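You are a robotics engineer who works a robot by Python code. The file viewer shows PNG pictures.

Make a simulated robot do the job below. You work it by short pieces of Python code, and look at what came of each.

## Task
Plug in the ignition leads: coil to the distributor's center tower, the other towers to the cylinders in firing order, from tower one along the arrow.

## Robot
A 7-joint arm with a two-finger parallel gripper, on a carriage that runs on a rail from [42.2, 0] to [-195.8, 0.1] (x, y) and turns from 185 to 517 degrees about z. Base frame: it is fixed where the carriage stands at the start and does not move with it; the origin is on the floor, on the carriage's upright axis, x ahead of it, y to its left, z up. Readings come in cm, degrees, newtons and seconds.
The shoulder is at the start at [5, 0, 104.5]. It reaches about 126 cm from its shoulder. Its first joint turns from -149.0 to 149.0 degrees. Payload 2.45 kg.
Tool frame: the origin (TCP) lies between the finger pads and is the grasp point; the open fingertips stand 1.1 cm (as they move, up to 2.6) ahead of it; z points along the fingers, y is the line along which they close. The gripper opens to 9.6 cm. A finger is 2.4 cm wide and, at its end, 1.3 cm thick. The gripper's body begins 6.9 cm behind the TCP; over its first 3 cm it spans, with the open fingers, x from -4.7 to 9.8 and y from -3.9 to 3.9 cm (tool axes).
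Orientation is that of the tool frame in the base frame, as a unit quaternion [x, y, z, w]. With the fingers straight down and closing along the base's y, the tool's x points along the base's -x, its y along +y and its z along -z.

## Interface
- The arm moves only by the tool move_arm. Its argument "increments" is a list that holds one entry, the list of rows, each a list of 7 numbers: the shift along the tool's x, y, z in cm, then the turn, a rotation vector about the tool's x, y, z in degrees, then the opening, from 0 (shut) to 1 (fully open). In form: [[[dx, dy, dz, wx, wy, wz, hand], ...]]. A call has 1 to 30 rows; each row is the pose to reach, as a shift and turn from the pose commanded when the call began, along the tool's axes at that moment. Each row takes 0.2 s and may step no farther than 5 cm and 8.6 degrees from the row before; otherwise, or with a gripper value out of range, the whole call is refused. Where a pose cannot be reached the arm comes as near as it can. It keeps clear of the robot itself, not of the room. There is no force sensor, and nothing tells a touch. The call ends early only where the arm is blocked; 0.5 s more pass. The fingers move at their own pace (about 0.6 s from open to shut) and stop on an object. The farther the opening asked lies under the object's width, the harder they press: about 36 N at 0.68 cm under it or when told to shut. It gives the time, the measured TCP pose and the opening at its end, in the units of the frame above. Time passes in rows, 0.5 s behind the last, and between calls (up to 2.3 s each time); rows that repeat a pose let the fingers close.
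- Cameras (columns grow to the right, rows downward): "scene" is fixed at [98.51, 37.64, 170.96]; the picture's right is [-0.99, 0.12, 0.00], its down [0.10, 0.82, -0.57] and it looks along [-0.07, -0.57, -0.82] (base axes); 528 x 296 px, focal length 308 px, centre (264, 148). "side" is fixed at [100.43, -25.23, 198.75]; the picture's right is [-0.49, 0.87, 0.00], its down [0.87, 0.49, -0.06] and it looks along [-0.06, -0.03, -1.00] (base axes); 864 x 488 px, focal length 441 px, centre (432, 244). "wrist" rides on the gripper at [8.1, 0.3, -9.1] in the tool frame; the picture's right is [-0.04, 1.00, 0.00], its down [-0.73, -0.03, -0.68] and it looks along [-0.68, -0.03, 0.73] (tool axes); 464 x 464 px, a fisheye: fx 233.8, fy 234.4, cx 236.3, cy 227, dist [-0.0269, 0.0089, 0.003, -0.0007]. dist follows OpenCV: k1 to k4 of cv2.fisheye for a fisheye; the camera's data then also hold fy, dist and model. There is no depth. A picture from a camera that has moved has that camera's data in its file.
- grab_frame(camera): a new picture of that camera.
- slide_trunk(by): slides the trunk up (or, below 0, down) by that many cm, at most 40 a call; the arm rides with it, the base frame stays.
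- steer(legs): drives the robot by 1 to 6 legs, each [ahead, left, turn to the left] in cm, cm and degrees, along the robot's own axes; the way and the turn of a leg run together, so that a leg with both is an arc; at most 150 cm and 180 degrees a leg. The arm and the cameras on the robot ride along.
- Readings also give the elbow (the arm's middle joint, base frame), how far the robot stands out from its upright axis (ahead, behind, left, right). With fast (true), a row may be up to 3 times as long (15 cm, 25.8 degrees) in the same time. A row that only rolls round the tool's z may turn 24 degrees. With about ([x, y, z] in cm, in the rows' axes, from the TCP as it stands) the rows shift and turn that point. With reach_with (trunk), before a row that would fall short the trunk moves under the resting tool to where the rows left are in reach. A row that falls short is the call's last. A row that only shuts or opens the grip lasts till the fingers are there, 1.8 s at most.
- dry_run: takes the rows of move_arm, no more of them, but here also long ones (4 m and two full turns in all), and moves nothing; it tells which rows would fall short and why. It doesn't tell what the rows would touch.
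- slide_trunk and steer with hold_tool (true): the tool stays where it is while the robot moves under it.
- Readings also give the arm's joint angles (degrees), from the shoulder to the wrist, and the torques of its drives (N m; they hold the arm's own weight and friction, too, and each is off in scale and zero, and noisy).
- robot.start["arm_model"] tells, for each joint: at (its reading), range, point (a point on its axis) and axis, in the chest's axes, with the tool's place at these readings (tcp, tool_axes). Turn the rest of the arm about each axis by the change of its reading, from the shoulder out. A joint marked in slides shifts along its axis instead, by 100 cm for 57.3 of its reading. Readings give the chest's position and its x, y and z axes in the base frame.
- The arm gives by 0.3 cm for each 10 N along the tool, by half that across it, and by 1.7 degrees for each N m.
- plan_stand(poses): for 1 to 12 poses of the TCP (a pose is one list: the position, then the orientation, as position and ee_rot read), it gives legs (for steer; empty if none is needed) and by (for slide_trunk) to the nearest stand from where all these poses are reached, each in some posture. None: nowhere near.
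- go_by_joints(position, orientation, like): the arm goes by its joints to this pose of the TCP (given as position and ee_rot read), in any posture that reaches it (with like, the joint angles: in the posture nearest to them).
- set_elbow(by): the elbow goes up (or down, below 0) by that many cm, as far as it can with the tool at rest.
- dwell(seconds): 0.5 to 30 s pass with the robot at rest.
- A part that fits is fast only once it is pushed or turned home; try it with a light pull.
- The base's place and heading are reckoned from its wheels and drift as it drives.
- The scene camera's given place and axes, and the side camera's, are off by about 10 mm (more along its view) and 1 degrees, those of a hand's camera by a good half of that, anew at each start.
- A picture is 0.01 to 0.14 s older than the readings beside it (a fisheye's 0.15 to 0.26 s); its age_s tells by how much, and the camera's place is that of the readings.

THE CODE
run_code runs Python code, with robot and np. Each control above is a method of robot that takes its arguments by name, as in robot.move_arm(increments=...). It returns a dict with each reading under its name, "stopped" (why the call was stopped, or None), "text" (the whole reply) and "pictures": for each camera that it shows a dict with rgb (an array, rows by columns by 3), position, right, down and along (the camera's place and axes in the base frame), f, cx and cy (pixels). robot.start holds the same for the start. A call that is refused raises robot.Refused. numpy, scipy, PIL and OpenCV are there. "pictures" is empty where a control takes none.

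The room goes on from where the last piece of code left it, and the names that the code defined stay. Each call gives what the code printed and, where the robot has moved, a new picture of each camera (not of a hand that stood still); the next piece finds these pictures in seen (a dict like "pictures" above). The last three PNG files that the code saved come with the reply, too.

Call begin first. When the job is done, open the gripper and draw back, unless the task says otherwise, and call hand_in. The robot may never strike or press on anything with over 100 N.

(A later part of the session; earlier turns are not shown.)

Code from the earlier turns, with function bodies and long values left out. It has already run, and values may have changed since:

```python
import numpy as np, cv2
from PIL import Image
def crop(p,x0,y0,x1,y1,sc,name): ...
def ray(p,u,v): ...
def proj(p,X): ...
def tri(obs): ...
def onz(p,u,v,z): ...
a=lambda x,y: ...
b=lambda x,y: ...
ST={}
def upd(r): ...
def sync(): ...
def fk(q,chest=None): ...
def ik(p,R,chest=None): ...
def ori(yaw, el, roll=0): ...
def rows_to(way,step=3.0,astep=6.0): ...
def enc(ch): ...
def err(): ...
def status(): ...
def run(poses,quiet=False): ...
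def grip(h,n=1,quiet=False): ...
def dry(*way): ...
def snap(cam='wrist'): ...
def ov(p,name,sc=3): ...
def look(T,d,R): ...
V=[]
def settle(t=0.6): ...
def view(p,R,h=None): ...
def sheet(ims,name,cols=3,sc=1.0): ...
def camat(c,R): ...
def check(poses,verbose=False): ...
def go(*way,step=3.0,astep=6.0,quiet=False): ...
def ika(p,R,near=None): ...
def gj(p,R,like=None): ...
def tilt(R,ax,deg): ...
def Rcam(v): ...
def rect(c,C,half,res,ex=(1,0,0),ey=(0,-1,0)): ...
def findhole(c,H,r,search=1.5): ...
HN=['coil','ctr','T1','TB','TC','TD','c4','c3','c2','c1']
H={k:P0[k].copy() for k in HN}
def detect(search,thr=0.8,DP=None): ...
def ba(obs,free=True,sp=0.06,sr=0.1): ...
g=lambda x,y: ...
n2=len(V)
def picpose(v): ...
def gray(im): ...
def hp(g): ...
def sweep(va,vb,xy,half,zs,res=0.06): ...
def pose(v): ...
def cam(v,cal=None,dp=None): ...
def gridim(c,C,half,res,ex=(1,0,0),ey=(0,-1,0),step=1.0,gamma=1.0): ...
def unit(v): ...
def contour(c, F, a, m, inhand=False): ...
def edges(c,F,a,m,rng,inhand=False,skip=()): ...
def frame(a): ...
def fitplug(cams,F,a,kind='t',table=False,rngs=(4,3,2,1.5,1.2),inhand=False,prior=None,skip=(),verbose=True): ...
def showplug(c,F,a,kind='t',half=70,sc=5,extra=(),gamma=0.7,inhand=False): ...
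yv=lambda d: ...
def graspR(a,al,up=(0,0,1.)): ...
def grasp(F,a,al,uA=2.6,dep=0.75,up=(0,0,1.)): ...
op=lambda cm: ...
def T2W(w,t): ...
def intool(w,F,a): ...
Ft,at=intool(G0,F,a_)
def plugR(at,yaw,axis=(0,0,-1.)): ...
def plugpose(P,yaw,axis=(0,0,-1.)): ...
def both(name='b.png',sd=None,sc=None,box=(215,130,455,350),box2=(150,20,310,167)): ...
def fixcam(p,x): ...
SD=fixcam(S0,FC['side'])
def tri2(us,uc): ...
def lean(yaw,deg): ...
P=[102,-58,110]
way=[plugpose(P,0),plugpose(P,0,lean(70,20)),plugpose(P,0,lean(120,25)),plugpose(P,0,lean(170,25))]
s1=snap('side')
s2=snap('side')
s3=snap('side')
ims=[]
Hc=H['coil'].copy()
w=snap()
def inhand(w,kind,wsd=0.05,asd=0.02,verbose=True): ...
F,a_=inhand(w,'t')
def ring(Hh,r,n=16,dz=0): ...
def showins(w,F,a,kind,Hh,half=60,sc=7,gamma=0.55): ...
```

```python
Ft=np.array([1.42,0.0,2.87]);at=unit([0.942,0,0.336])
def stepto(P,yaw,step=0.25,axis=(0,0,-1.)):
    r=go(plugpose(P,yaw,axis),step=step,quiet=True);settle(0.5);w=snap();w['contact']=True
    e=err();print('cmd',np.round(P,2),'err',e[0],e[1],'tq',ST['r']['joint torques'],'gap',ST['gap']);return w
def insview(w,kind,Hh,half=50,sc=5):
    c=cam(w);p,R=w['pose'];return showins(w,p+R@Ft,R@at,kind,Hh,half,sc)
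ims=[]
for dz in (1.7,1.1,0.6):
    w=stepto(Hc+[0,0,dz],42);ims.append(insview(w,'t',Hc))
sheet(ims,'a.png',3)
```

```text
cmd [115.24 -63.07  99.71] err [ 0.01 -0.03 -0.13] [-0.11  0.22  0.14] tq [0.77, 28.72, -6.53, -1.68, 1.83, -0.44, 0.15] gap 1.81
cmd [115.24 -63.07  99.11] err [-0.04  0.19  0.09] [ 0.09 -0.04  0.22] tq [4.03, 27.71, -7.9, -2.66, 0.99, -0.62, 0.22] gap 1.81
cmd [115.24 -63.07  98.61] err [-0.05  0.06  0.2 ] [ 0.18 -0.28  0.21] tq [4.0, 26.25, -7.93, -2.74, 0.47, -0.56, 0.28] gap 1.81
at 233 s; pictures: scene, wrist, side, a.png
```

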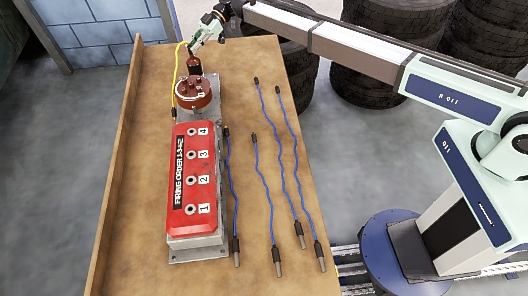

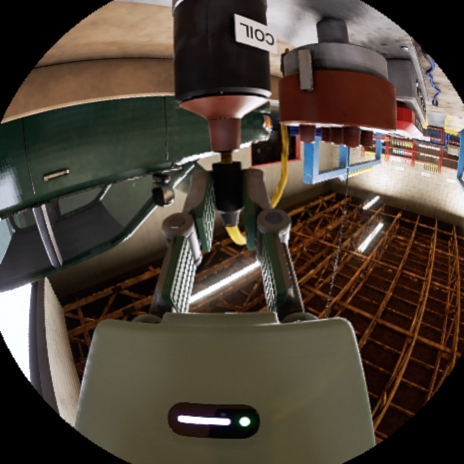

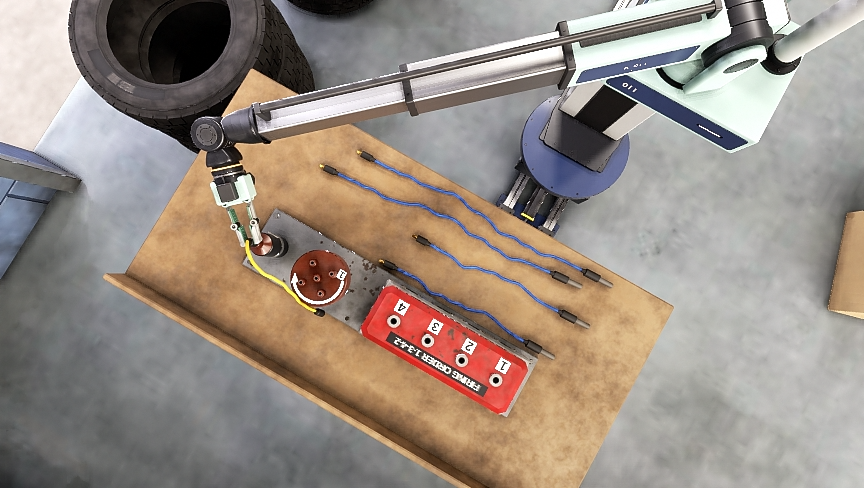

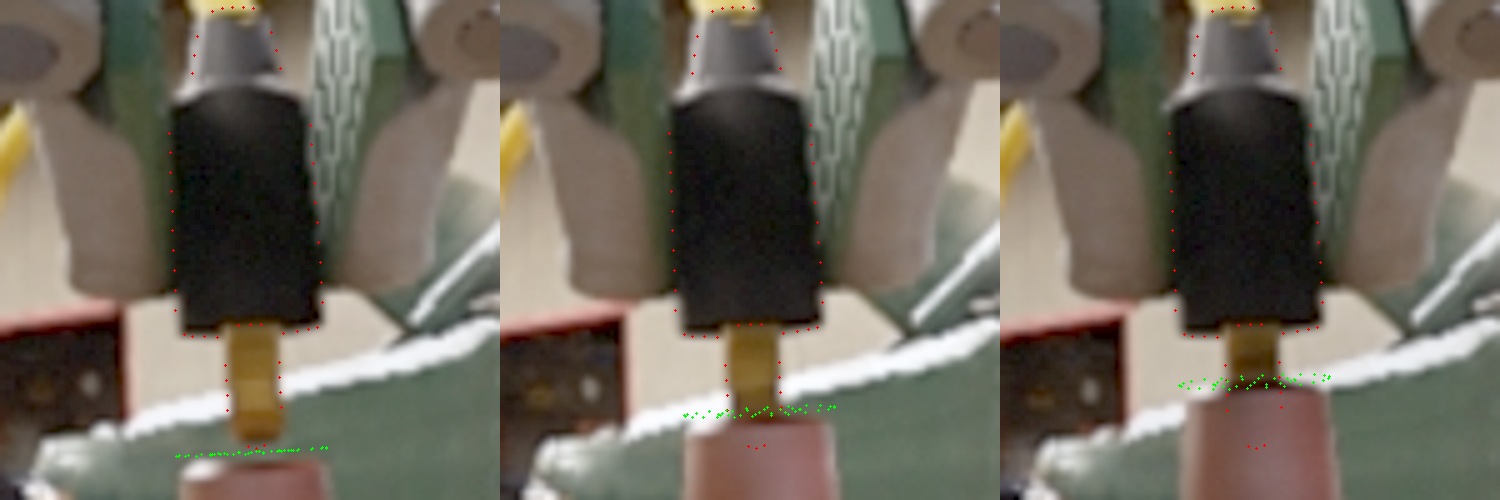

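```python
ims=[]
for dz in (0.25,-0.05,-0.3):
    w=stepto(Hc+[0,0,dz],42,0.15);ims.append(insview(w,'t',Hc))
sheet(ims,'a.png',3)
```

```text
cmd [115.24 -63.07  98.26] err [0.03 0.07 0.34] [ 0.32 -0.4   0.28] tq [2.81, 23.14, -6.23, -1.79, -0.56, -0.24, 0.2] gap 1.81
cmd [115.24 -63.07  97.96] err [0.01 0.02 0.47] [ 0.38 -0.54  0.29] tq [3.4, 19.5, -6.93, -1.75, -1.8, -0.27, 0.28] gap 1.81
cmd [115.24 -63.07  97.71] err [-0.08 -0.04  0.47] [ 0.32 -0.4   0.28] tq [3.36, 21.6, -6.67, -1.69, -1.06, -0.28, 0.18] gap 1.81
at 237 s; pictures: scene, wrist, side, a.png
```

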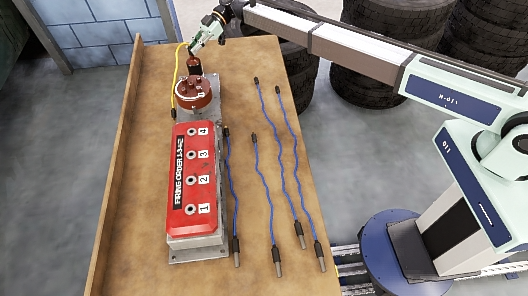

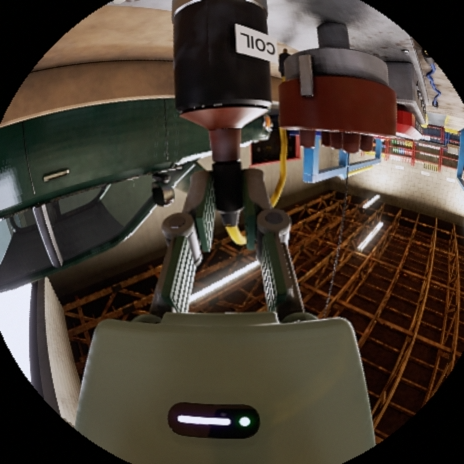

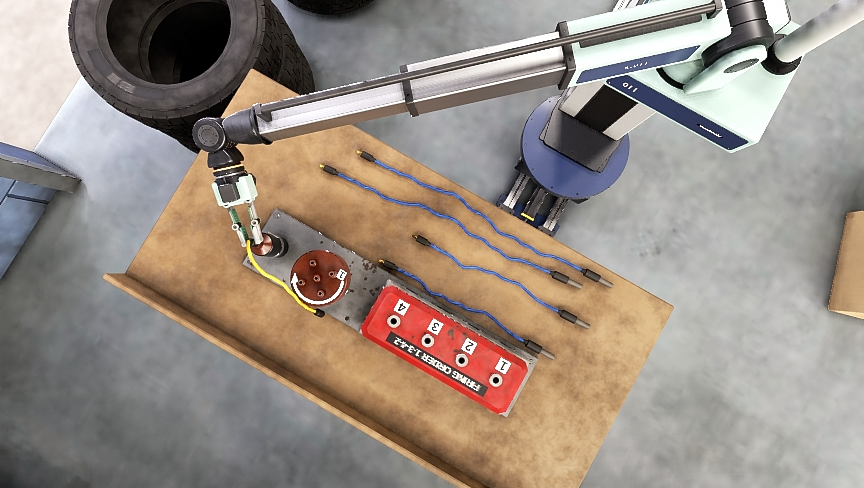

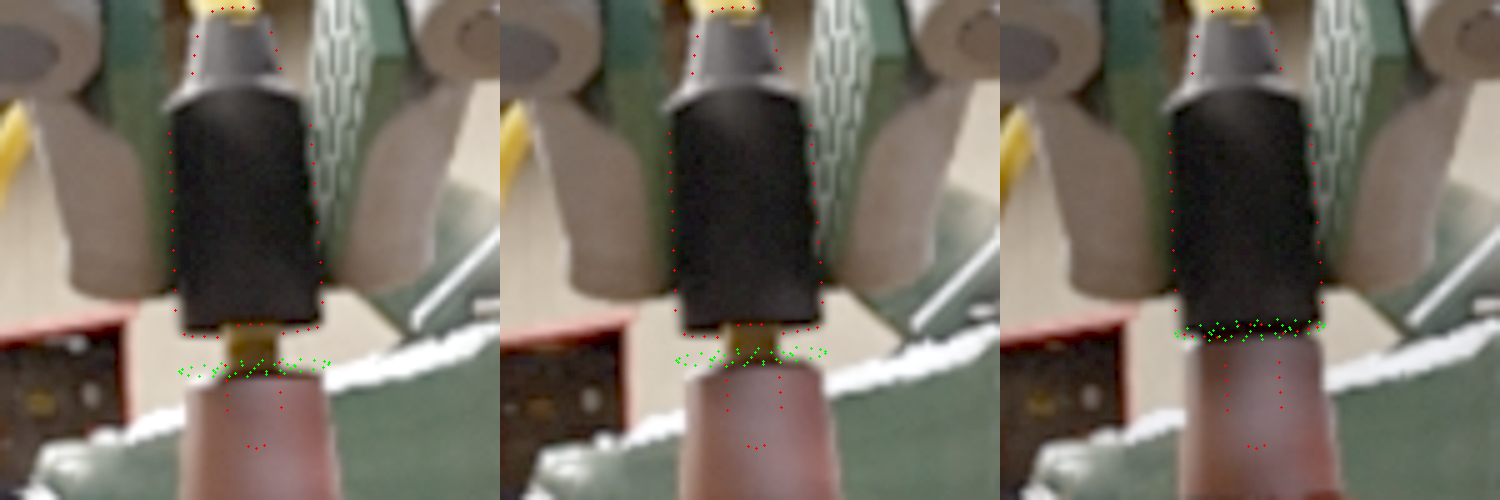

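```python
ims=[]
for dz in (-0.5,-0.7,-0.1,0.3):
    w=stepto(Hc+[0,0,dz],42,0.15);ims.append(showplug(cam(w),T2W(w,Ft),w['pose'][1]@at,half=40,sc=5.5,gamma=0.45)[::-1,::-1])
sheet(ims,'a.png',4)
```

```text
cmd [115.24 -63.07  97.51] err [ 0.1  -0.    0.43] [ 0.44 -0.52  0.2 ] tq [3.38, 19.37, -6.42, -1.67, -1.77, -0.22, 0.17] gap 1.81
cmd [115.24 -63.07  97.31] err [ 0.08 -0.    0.62] [ 0.63 -0.82  0.08] tq [3.77, 14.6, -6.9, -2.01, -3.13, -0.32, 0.0] gap 1.81
cmd [115.24 -63.07  97.91] err [0.11 0.01 0.04] [ 0.33 -0.22  0.18] tq [3.4, 24.84, -6.64, -1.61, -0.04, -0.31, 0.24] gap 1.81
cmd [115.24 -63.07  98.31] err [ 0.14  0.01 -0.34] [0.08 0.05 0.39] tq [3.6, 31.34, -4.89, -1.06, 2.58, -0.05, 0.13] gap 1.81
at 242 s; pictures: scene, wrist, side, a.png
```

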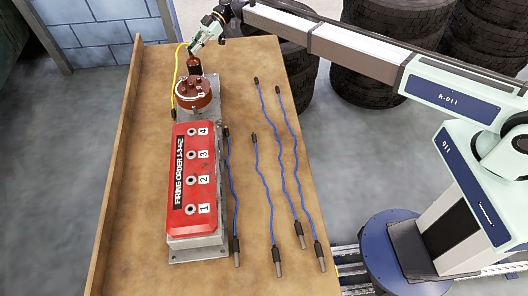

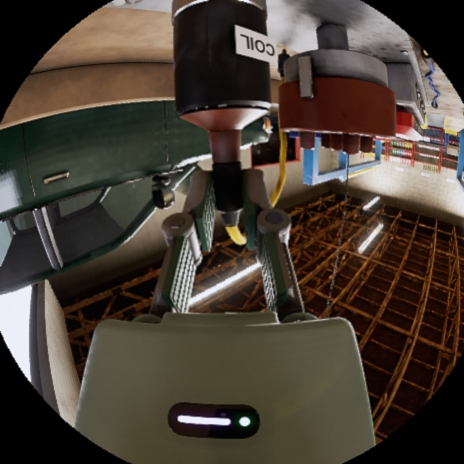

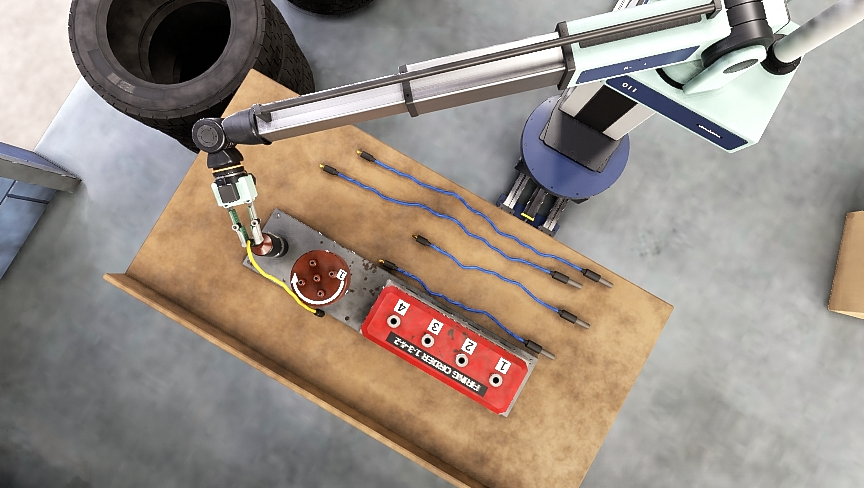

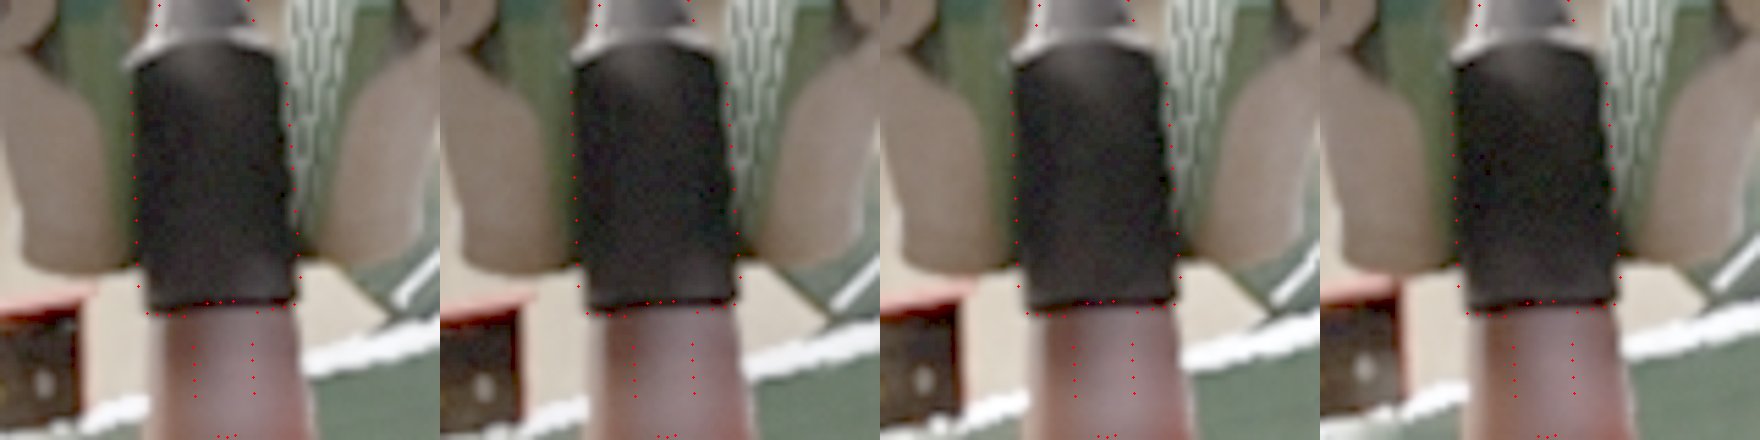

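```python
go(plugpose(Hc+[0,0,-0.1],42),quiet=True)
grip(op(3.2),3,quiet=True)
go((ST['cp']-5*ST['cR'][:,2],None),step=1,quiet=True);settle(2)
w=snap()
go(([102,-72,112],ori(30,35)),step=2);settle(1)
sd=snap('side');sc_=snap('scene');both('b.png',sd,sc_)
crop(w,130,40,350,260,4,'a.png')
```

```text
p [101.93 -71.93 112.1 ] err [-0.07  0.07  0.1 ] [-0.08 -0.01  0.01] gap 3.17 q [ 56.3  93.4  14.7  14.7  54.8 -88.9 -85.1] chest [ 27.56   0.12 118.79]
at 250 s; pictures: scene, wrist, side, b.png, a.png
```

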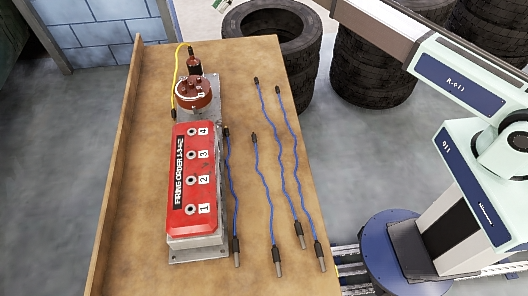

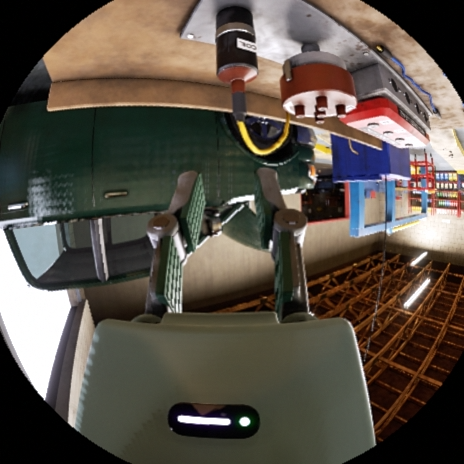

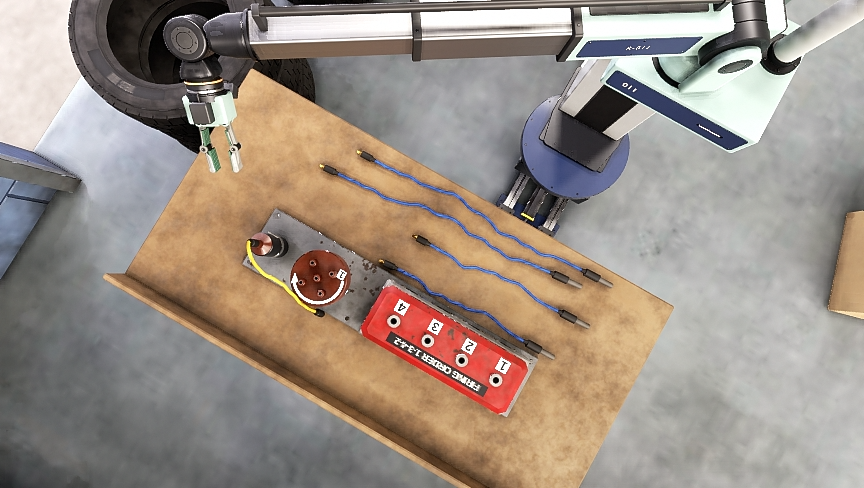

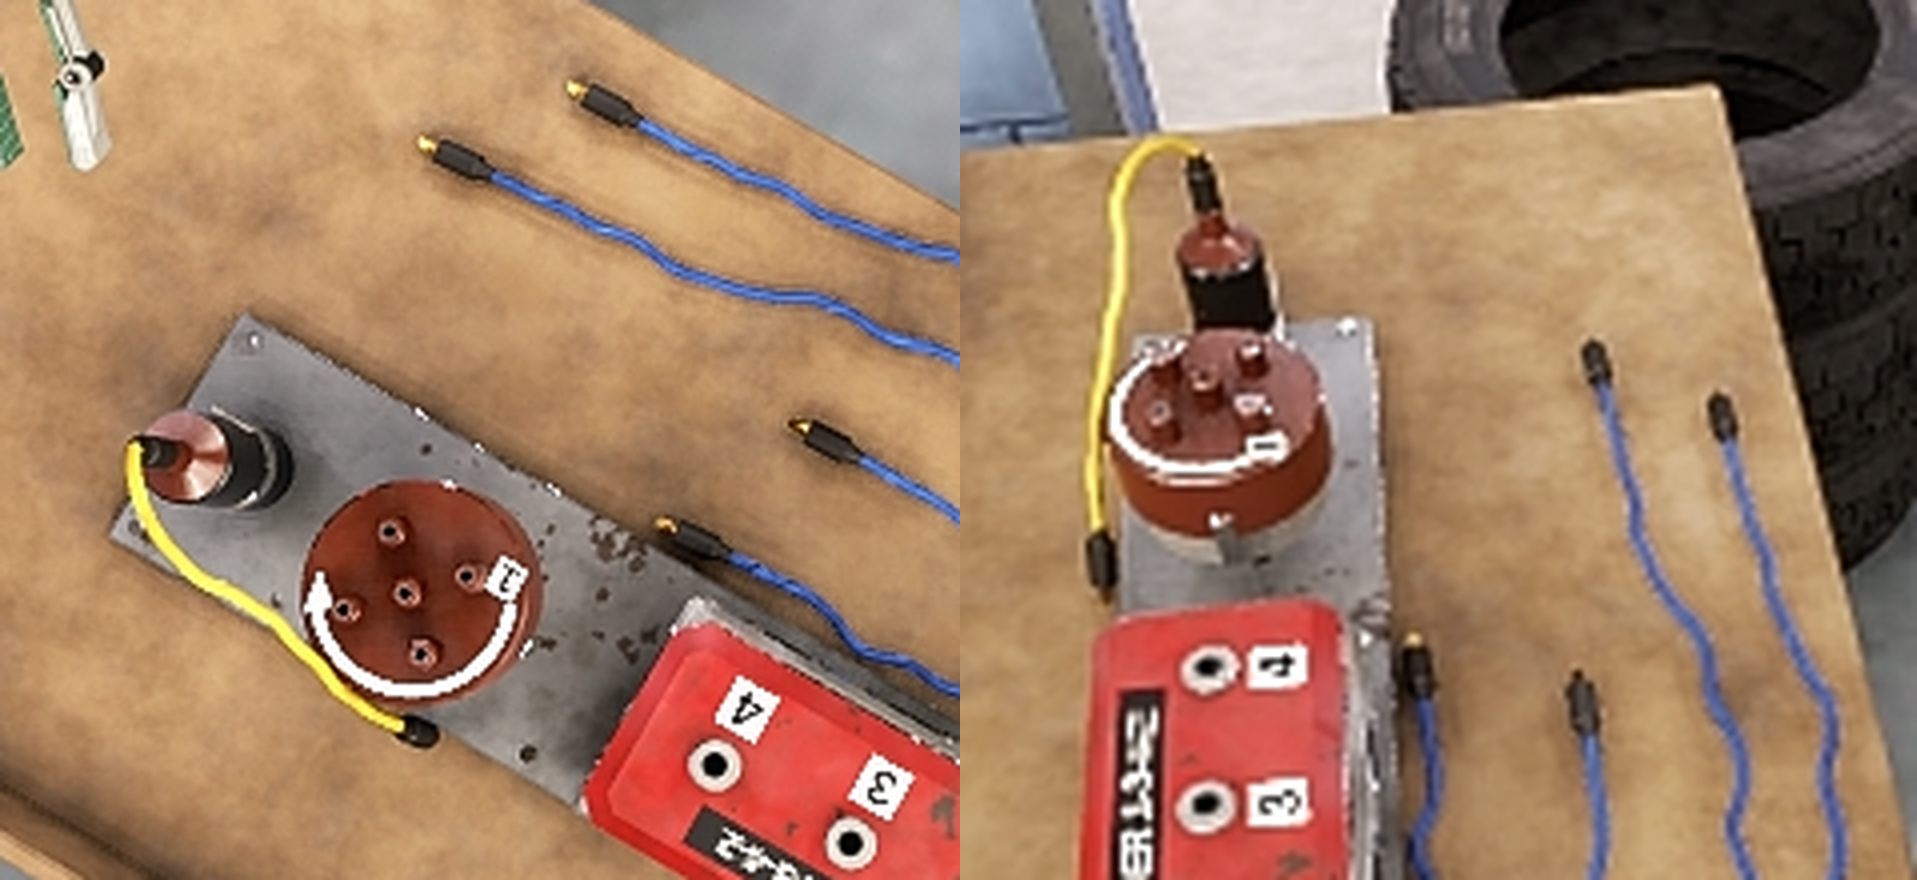

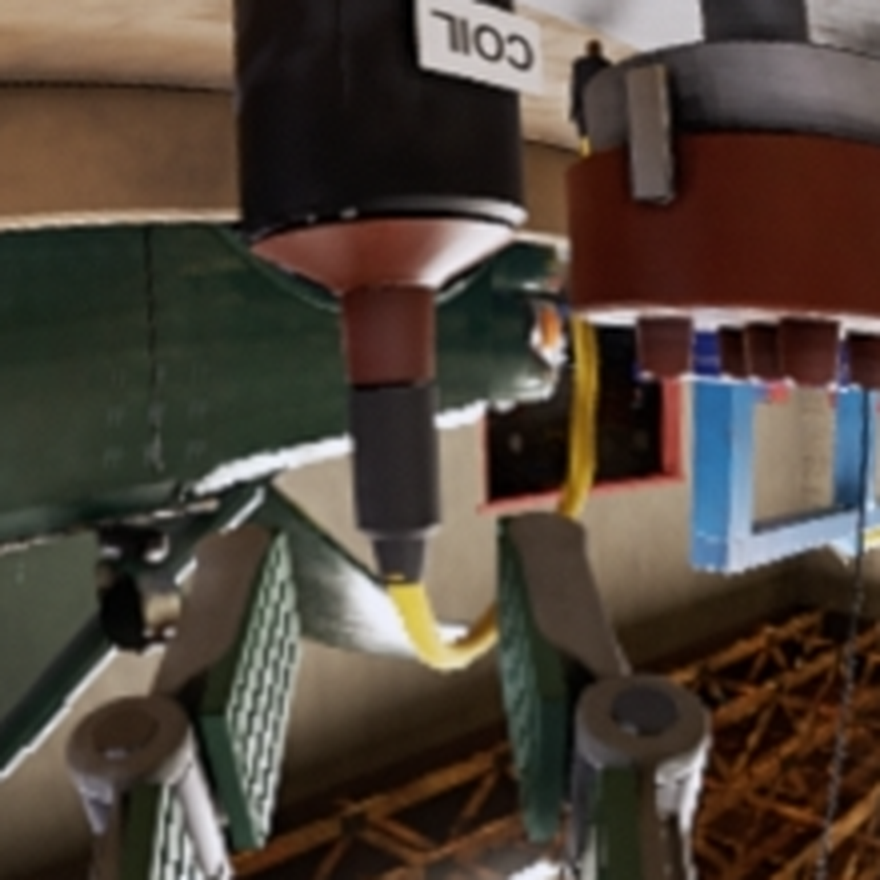

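```python
def fromboth(ps,pc,box=(215,130,455,350),box2=(150,20,310,167)):
    k1=880/(box[3]-box[1]);k2=880/(box2[3]-box2[1]);w1=int((box[2]-box[0])*k1)
    return tri2((box[0]+ps[0]/k1,box[1]+ps[1]/k1),(box2[0]+(pc[0]-w1)/k2,box2[1]+pc[1]/k2))
print(fromboth((422,732),(1100,560)),fromboth((404,724),(1098,532)))
print('board',onz(SD,106,275,92),onz(SD,106,275,90),tri2((106,275),(133,34)))
go(([102,-55,118],ori(0,60)),([112,-35,116],ori(-20,85)),quiet=True)
U=[]
for cpos,yaw,el in [((114,-36,114),-25,85),((124,-30,112),-85,95)]:
    p,R=camat(cpos,ori(yaw,el));print(p)
    go((p+[0,0,0],R,op(5)));settle();U.append(snap())
sheet(U,'a.png',2,2)
```

```text
(array([123.96, -44.08,  86.94]), [0.26, 0.26]) (array([123.76, -45.04,  88.44]), [0.24, 0.24])
board [140.31 -92.45  92.  ] [141.04 -93.72  90.  ] (array([142.81, -93.89,  89.6 ]), [1.56, 1.56])
[121.82 -40.01 105.81]
p [121.87 -40.11 105.81] err [ 0.05 -0.1  -0.  ] [ 0.07  0.05 -0.09] gap 4.95 q [ 24.1  95.1  14.4  14.4  -0.1 -90.2   1. ] chest [ 27.53   0.14 118.79]
[124.3  -37.23 102.41]
p [124.29 -37.2  102.4 ] err [-0.01  0.03 -0.01] [0.03 0.1  0.12] gap 4.95 q [ 23.1  93.   15.5  15.5   4.4 -95.4  62.1] chest [ 27.54   0.13 118.79]
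at 259 s; pictures: scene, wrist, side, a.png
```

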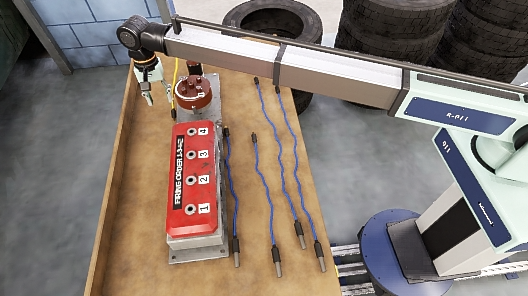

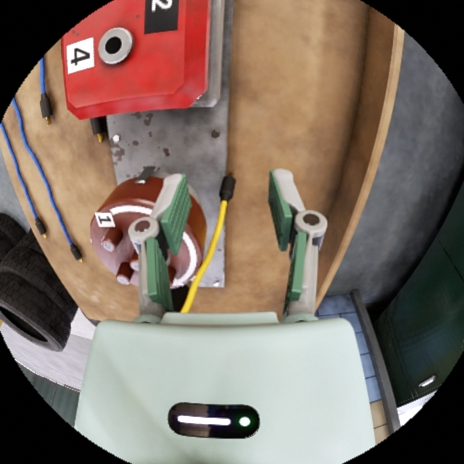

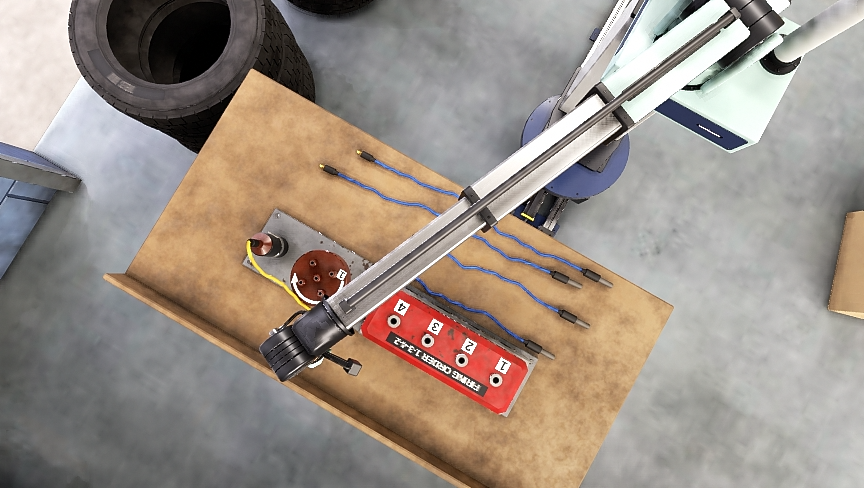

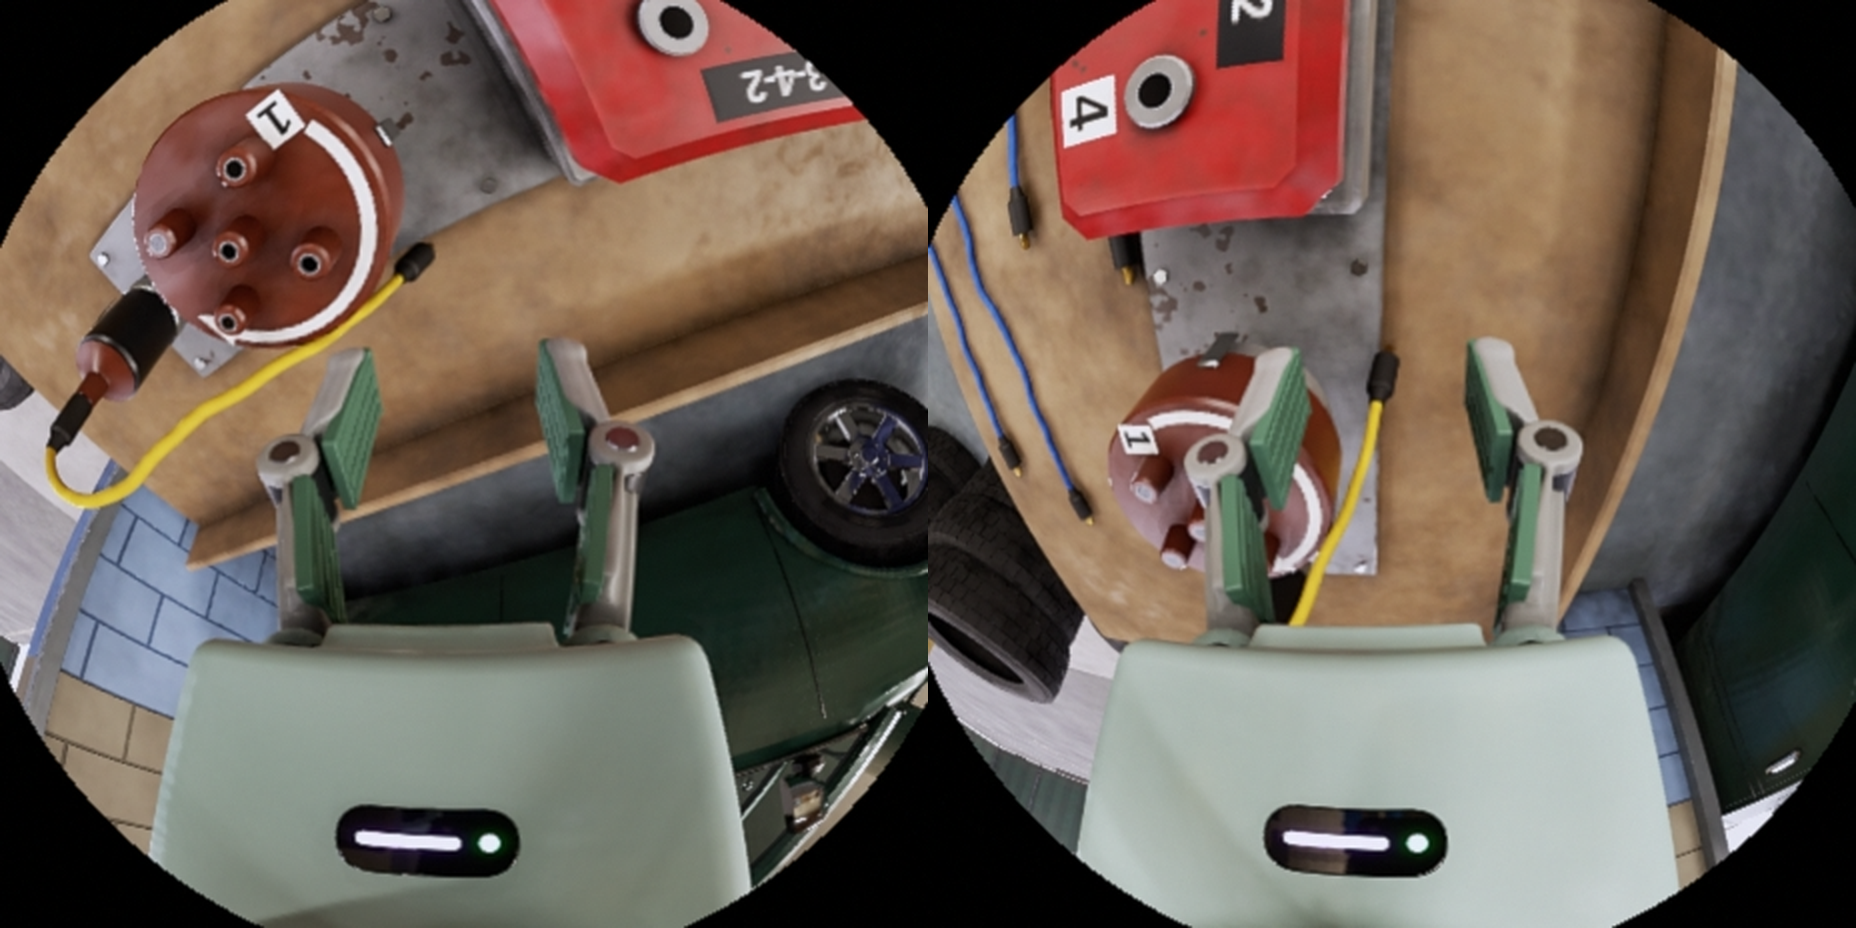

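```python
cs=[cam(u) for u in U]
Rr,e=tri([(cs[0],401/2,277/2),(cs[1],(1378-928)/2,401/2)]);print(Rr,e)
Tt,e=tri([(cs[0],430/2,246/2),(cs[1],(1388-928)/2,348/2)]);print(Tt,e)
a_=unit(Tt-Rr);F=Rr+4*a_
F,a_=fitplug(cs,F,a_,skip=('pin','tip'),rngs=(3,2,1.5,1.2))
sheet([showplug(c_,F,a_,half=35,sc=9) for c_ in cs],'a.png',2)
def circ(x,y,z,r): return [np.array([x+r*np.cos(t),y+r*np.sin(t),z]) for t in np.linspace(0,2*np.pi,80)]
def boxl(x0,x1,y0,y1,z): 
    C=[(x0,y0),(x1,y0),(x1,y1),(x0,y1),(x0,y0)]
    return [np.array([*(np.array(C[i])*(1-t)+np.array(C[i+1])*t),z]) for i in range(4) for t in np.linspace(0,1,60)]
Lns=circ(115.23,-47.05,96,6.5)+circ(115.23,-47.05,91.5,6.5)+circ(115.24,-63.07,94.5,2.5)+boxl(108.7,121.7,-33,6,93.5)+boxl(107.7,122.7,-33,6,90)+boxl(106.7,123.7,-68,10,82.6)+boxl(138,140,-90,30,91)
def draw(c,X,sc=2):
    im=np.array(Image.fromarray(c['rgb']).resize((c['rgb'].shape[1]*sc,c['rgb'].shape[0]*sc),Image.BICUBIC))
    for u in proj(c,np.array(X))*sc:
        if abs(u).max()<5000: cv2.circle(im,(int(u[0]),int(u[1])),1,(0,255,0),-1)
    return im
sheet([draw(c_,Lns)[:680] for c_ in cs+[cam(V[6]),cam(V[n2+3])]],'b.png',2)
```

```text
[123.85 -45.34  87.82] [0.02, 0.02]
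[124.36 -43.83  83.19] [0.05, 0.05]
F [124.28 -44.22  84.33] a [0.126, 0.313, -0.941] yaw 68.2 pitch -70.3 {'boot': (40, -0.0), 'taper': (12, 0.063), 'front': (22, -0.0), 'rear': (10, -0.006)}
at 259 s; pictures: a.png, b.png
```

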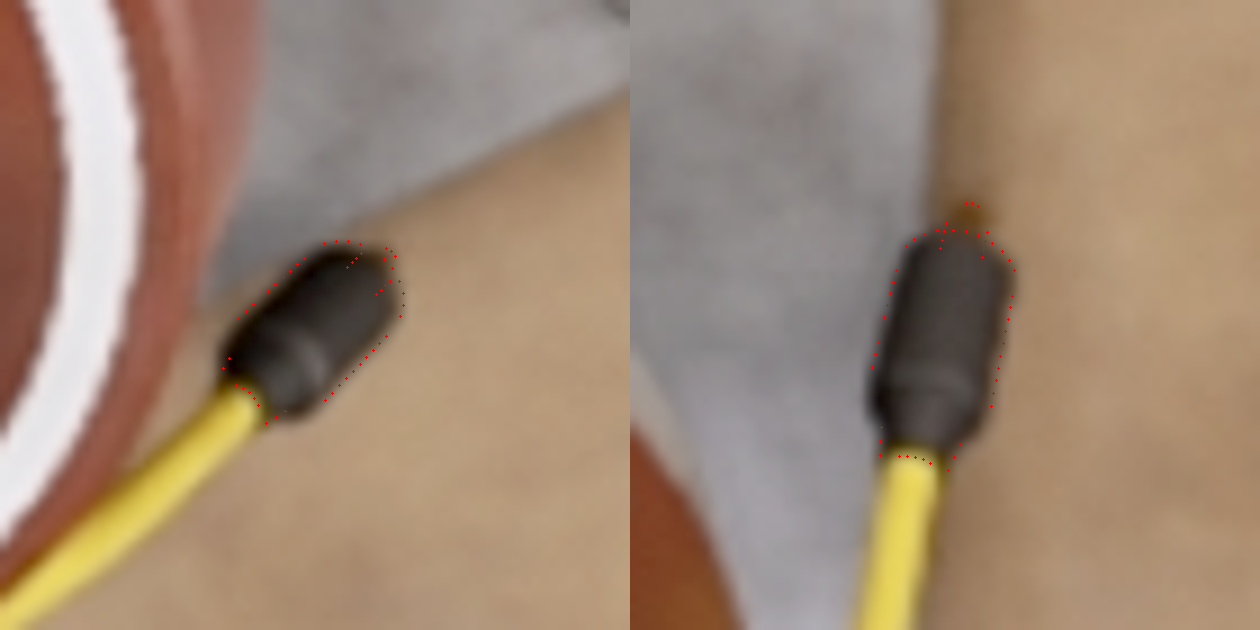

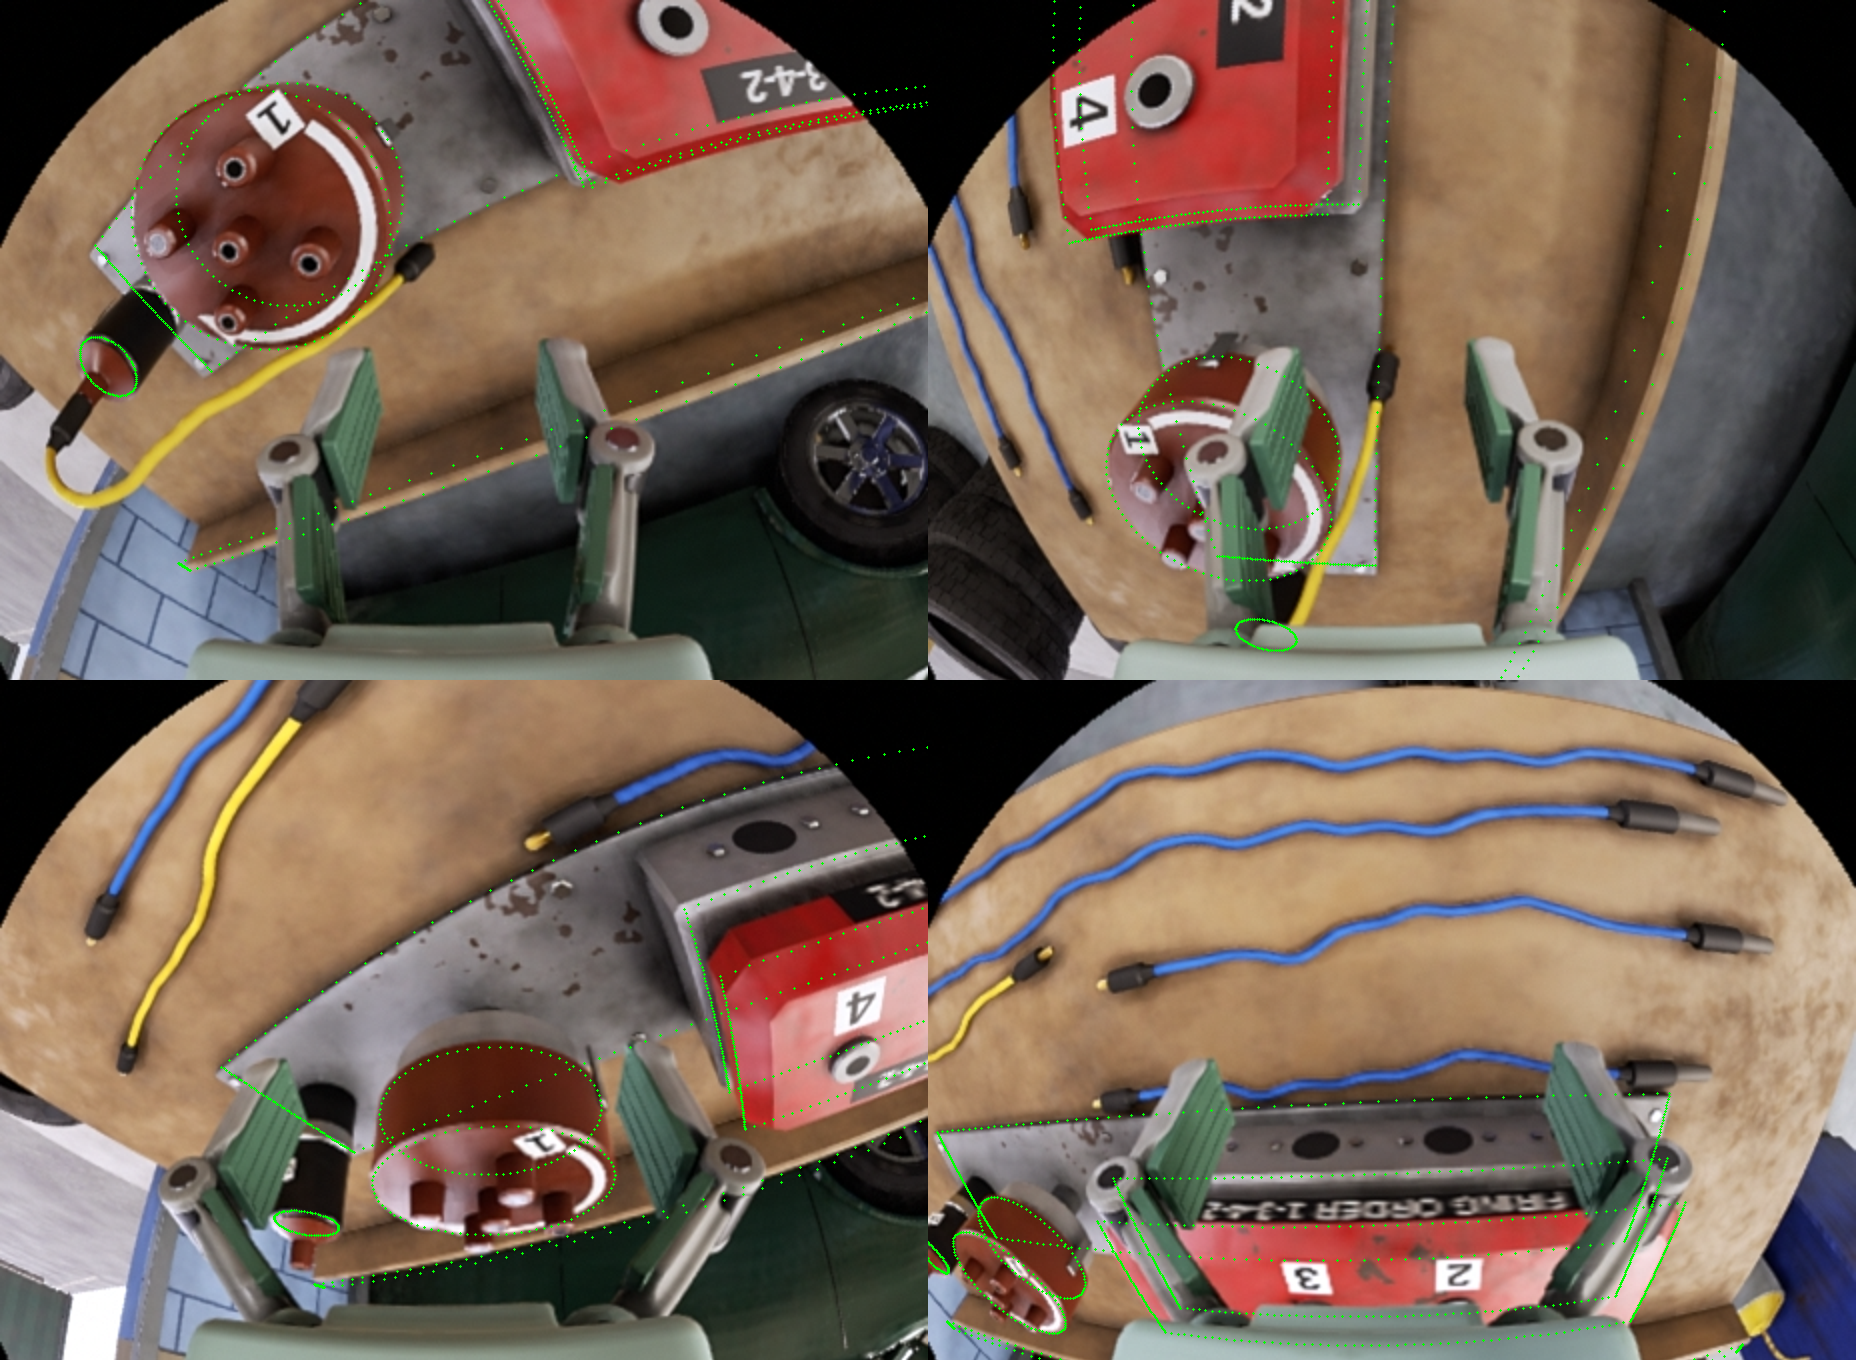

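```python
def boxpts(x,y,z,n=(3,3,3)):
    return np.array([[i,j,k] for i in np.linspace(*x,n[0]) for j in np.linspace(*y,n[1]) for k in np.linspace(*z,n[2])])
_GC={}
def gpts(g):
    g=round(g,1)
    if g in _GC:return _GC[g]
    yk=g/2+1.45;dz=np.sqrt(5.3**2-(yk-2.5)**2)-5.3;P=[];
    for sg in(1,-1):
        for z in np.linspace(-1.9,2.6,8):
            th=1.35+(2.6-z)/5*0.85
            for x in np.linspace(-1.2,1.2,5):
                for y in(0,th/2,th if abs(x)<1 else min(th,1.2)): P.append([x,sg*(g/2+y),z+dz,0,0])
        for t in np.linspace(0,1,8):
            for x in(-0.5,0.5): P.append([x,sg*(yk+(2.5-yk)*t),(-2.3+dz)*(1-t)-7.6*t,0.8,1])
    for q in boxpts((-2.3,2.3),(-3.5,3.5),(-7.5,-12.2),(5,7,5)):P.append([*q,0.4,2])
    for q in boxpts((-4.4,-2.6),(-1.4,1.4),(-8.6,-12.3),(2,3,4)):P.append([*q,0.3,2])
    P+= [[0,0,z,3.9,3] for z in(-13,-15)]+[[0,0,-17.5,4.6,3],[0,0,-21.66,6.3,3],[9.0,0.7,-11.0,2.0,4]]
    P+= [[3+6*t,0.6,-13+1.5*t,1.0,4] for t in np.linspace(0,1,5)]
    _GC[g]=np.array(P);return _GC[g]
def sd_box(X,lo,hi):
    d=np.maximum(np.array(lo)-X,X-np.array(hi));return np.linalg.norm(np.maximum(d,0),axis=1)+np.minimum(d.max(1),0)
def sd_cyl(X,c,r,z0,z1):
    d=np.stack([np.hypot(X[:,0]-c[0],X[:,1]-c[1])-r,np.maximum(z0-X[:,2],X[:,2]-z1)],1);return np.linalg.norm(np.maximum(d,0),axis=1)+np.minimum(d.max(1),0)
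DONE={'coil'}
def scene_sd(X,ignore=()):
    D={'table':sd_box(X,(76,-95,70),(141,32,82)),'board':sd_box(X,(138.3,-95,82),(141,32,91.3)),'plate':sd_box(X,(106.6,-68.6,82),(123.8,10,82.8)),
       'cap':sd_cyl(X,H['ctr'],6.7,88.5,96),'stem':sd_cyl(X,H['ctr'],2,82,90),'coilb':sd_cyl(X,H['coil'],2.7,82,95.5),
       'eng':sd_box(X,(107.6,-33.4,82),(122.8,6.2,90.2)),'cover':sd_box(X,(108.6,-33,82),(121.8,6,94.6))}
    for k in HN:
        cyl=k in('c1','c2','c3','c4')
        D[k]=sd_cyl(X,H[k],1.55 if cyl else 1.0,90,H[k][2])
        if k in DONE:
            L=4 if cyl else 3
            D[k+'P']=np.minimum(sd_cyl(X,H[k],1.0 if cyl else 0.9,H[k][2],H[k][2]+L),sd_cyl(X,H[k],0.5,H[k][2],H[k][2]+L+3))
    return {k:v for k,v in D.items() if k not in ignore}
def clear(p,R,g,ignore=(),fing=True):
    G=gpts(g)
    if not fing: G=G[G[:,4]>0]
    X=G[:,:3]@R.T+p;wc=p-21.66*R[:,2];sh=ST['chest']+[5,0,0];u=unit(sh-wc)
    X=np.vstack([X,wc+np.arange(6,50,4)[:,None]*u]);rad=np.r_[G[:,3],[6.0]*11];part=np.r_[G[:,4],[5]*11]
    best=(99,'',0)
    for k,d in scene_sd(X,ignore).items():
        d=d-rad;i=d.argmin()
        if d[i]<best[0]:best=(round(float(d[i]),2),k,int(part[i]))
    return best
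def jok(x): return 38<x[1]<138 and 0.3<x[2]<33.7 and abs(x[3])<163 and abs(x[4])<114 and abs(x[5])<171
def grasp2(F,a,al,up,uc=1.7,dep=0.75,flip=False):
    # uc: distance of the pad centre line behind the front face
    R,w=graspR(a,al,up);s_,c_=np.sin(np.radians(al)),np.cos(np.radians(al))
    uA=uc+min(1.2*s_,1.2*s_) ;A=F-uA*a-dep*w
    p=A+1.2*R[:,0]-2.6*R[:,2]
    if flip:R=R@np.diag([-1,-1,1.])
    return p,R
for al in (25,30,35,45,55):
    for az in range(30,181,15):
        for flip in(False,True):
            p,R=grasp2(F,a_,al,yv(az-30),uc=1.5,dep=0.8,flip=flip);x=ika(p,R,np.array([0,-90,0]));cl=clear(p,R,3.0)
            if cl[0]>0.2 and x[2]<40 and abs(x[4])<120:print(al,az-30,flip,cl,x,jok(x))
```

```text
25 0 False (1.85, 'cap', 2) [  27.71   84.35   38.19    7.52 -108.62  150.25] False
25 0 True (1.15, 'TC', 4) [  27.71   84.35   38.19    7.52 -108.62  -29.75] False
25 15 False (1.79, 'cap', 2) [  26.63   84.68   37.32    2.81 -105.21  136.72] False
25 15 True (0.9, 'TC', 4) [  26.63   84.68   37.32    2.81 -105.21  -43.28] False
25 30 False (1.54, 'cap', 2) [  25.72   84.94   36.14   -1.05 -100.62  123.17] False
25 30 True (0.77, 'TC', 4) [  25.72   84.94   36.14   -1.05 -100.62  -56.83] False
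25 45 False (0.64, 'cap', 2) [ 25.04  85.1   34.7   -3.8  -94.98 109.46] False
25 45 True (0.64, 'cap', 2) [ 25.04  85.1   34.7   -3.8  -94.98 -70.54] False
30 0 False (0.87, 'board', 4) [  27.15   84.08   39.14    5.11 -112.63  149.87] False
30 0 True (2.08, 'TC', 4) [  27.15   84.08   39.14    5.11 -112.63  -30.13] False
30 15 False (2.05, 'board', 4) [  25.9    84.46   38.14   -0.49 -108.61  136.44] False
30 15 True (1.91, 'TC', 4) [  25.9    84.46   38.14   -0.49 -108.61  -43.56] False
30 30 False (1.66, 'cap', 0) [  24.82   84.76   36.77   -5.05 -103.23  123.21] False
30 30 True (1.66, 'cap', 0) [  24.82   84.76   36.77   -5.05 -103.23  -56.79] False
30 45 False (1.03, 'cap', 0) [ 24.    84.94  35.1   -8.34 -96.62 110.03] False
30 45 True (1.03, 'cap', 0) [ 24.    84.94  35.1   -8.34 -96.62 -69.97] False
35 15 False (0.87, 'board', 4) [  25.18   84.16   38.93   -3.84 -111.94  135.93] False
35 15 True (2.23, 'cap', 0) [  25.18   84.16   38.93   -3.84 -111.94  -44.07] False
35 30 False (1.72, 'cap', 0) [  23.94   84.49   37.4    -9.06 -105.8   123.05] False
35 30 True (1.72, 'cap', 0) [  23.94   84.49   37.4    -9.06 -105.8   -56.95] False
35 45 False (1.16, 'cap', 0) [ 23.    84.68  35.5  -12.84 -98.29 110.46] False
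35 45 True (1.16, 'cap', 0) [ 23.    84.68  35.5  -12.84 -98.29 -69.54] False
35 60 False (0.59, 'cap', 0) [ 22.46  84.7   33.36 -14.97 -89.67  97.87] True
35 60 True (0.59, 'cap', 0) [ 22.46  84.7   33.36 -14.97 -89.67 -82.13] True
45 30 True (1.8, 'cap', 0) [  22.3    83.7    38.6   -17.18 -110.8   -57.87] False
45 45 False (1.29, 'cap', 0) [  21.1    83.91   36.32  -21.79 -101.65  110.89] False
45 45 True (1.29, 'cap', 0) [  21.1    83.91   36.32  -21.79 -101.65  -69.11] False
45 60 False (0.77, 'cap', 0) [ 20.37  83.89  33.73 -24.63 -91.18 100.04] False
45 60 True (0.77, 'cap', 0) [ 20.37  83.89  33.73 -24.63 -91.18 -79.96] False
45 75 False (0.22, 'cap', 0) [ 20.27  83.61  31.02 -25.52 -79.76  89.02] True
45 75 True (0.22, 'cap', 0) [ 20.27  83.61  31.02 -25.52 -79.76 -90.98] True
55 30 True (1.81, 'cap', 0) [  20.82   82.61   39.7   -25.54 -115.52  -59.61] False
55 45 False (0.4, 'board', 4) [  19.39   82.81   37.13  -30.73 -104.97  110.74] False
55 45 True (1.42, 'cap', 0) [  19.39   82.81   37.13  -30.73 -104.97  -69.26] False
55 60 False (0.98, 'cap', 0) [ 18.48  82.74  34.18 -34.15 -93.   101.89] False
55 60 True (0.98, 'cap', 0) [ 18.48  82.74  34.18 -34.15 -93.   -78.11] False
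55 75 False (0.47, 'cap', 0) [ 18.26  82.36  31.07 -35.86 -79.9   93.23] True
55 75 True (0.47, 'cap', 0) [ 18.26  82.36  31.07 -35.86 -79.9  -86.77] True
at 259 s; pictures: none, as the robot has not moved
```

```python
def pathclear(way,g,ignore=(),step=1.0):
    ps=rows_to(way,step,4);cl=[clear(p,R,g,ignore) for p,R,h in ps];i=int(np.argmin([c[0] for c in cl]));return cl[i],i,len(ps)
for az in(58,62,66):
    gp,gR=grasp(F,a_,40,uA=1.8,dep=1.1,up=yv(az));print(az,clear(gp,gR,3.0),ika(gp,gR),ika(gp-5*gR[:,2],gR))
gp,gR=grasp(F,a_,40,uA=1.8,dep=1.1,up=yv(61))
way=[(ST['cp']+[0,3,0],None,op(3.4)),(gp-12*gR[:,2],gR),(gp-4.5*gR[:,2],gR)]
print(pathclear(way,3.4))
assert pathclear(way,3.4)[0][0]>0.3
go(*way,step=1.5,astep=4);settle(1);w=snap();c=cam(w)
F,a_=fitplug(cs+[c,c],F,a_,skip=('pin','tip'),rngs=(3,2,1.5,1.2))
sheet([showplug(c_,F,a_,half=50,sc=6) for c_ in cs+[c]],'a.png',3)
```

```text
58 (0.8, 'cap', 0) [ 21.51  84.06  33.86 -19.59 -91.42 100.6 ] [ 20.6   86.62  34.   -19.52 -94.14 100.6 ]
62 (0.66, 'cap', 0) [ 21.42  84.02  33.22 -20.01 -88.73  97.45] [ 20.48  86.61  33.22 -19.94 -91.48  97.45]
66 (0.55, 'cap', 0) [ 21.37  83.97  32.57 -20.29 -85.98  94.28] [ 20.4   86.59  32.43 -20.21 -88.77  94.28]
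((1.14, 'cap', 0), 21, 22)
12 [127.07 -40.53  98.91] [ 19.2   90.22  33.7  -19.81 -95.98  98.24] BAD
Traceback (most recent call last):
  File "code37", line 10, in <module>
    go(*way,step=1.5,astep=4);settle(1);w=snap();c=cam(w)
    ~~^^^^^^^^^^^^^^^^^^^^^^^
  File "code9", line 24, in go
    assert check(ps),'limits'
           ~~~~~^^^^
AssertionError: limits
at 259 s; pictures: none, as the robot has not moved
```

```python
gp,gR=grasp(F,a_,40,uA=1.8,dep=1.1,up=yv(64))
way=[(ST['cp']+[0,3,0],None,op(3.4)),(gp-12*gR[:,2],gR),(gp-4.5*gR[:,2],gR)]
print(pathclear(way,3.4))
assert pathclear(way,3.4)[0][0]>0.3
go(*way,step=1.5,astep=4);settle(1);w=snap();c=cam(w)
F,a_=fitplug(cs+[c,c],F,a_,skip=('pin','tip'),rngs=(3,2,1.5,1.2))
sheet([showplug(c_,F,a_,half=50,sc=6) for c_ in cs+[c]],'a.png',3)
```

```text
((0.96, 'cap', 0), 20, 21)
p [125.34 -42.55  91.87] err [ 0.03  0.   -0.03] [ 0.06  0.25 -0.07] gap 3.37 q [ 20.5  86.4  16.4  16.4 -20.1 -90.1  95.9] chest [ 27.55   0.13 118.79]
F [124.26 -44.18  84.4 ] a [0.129, 0.308, -0.943] yaw 67.2 pitch -70.5 {'boot': (80, 0.0), 'taper': (24, 0.0), 'front': (42, -0.004), 'rear': (20, 0.0)}
at 264 s; pictures: scene, wrist, side, a.png
```

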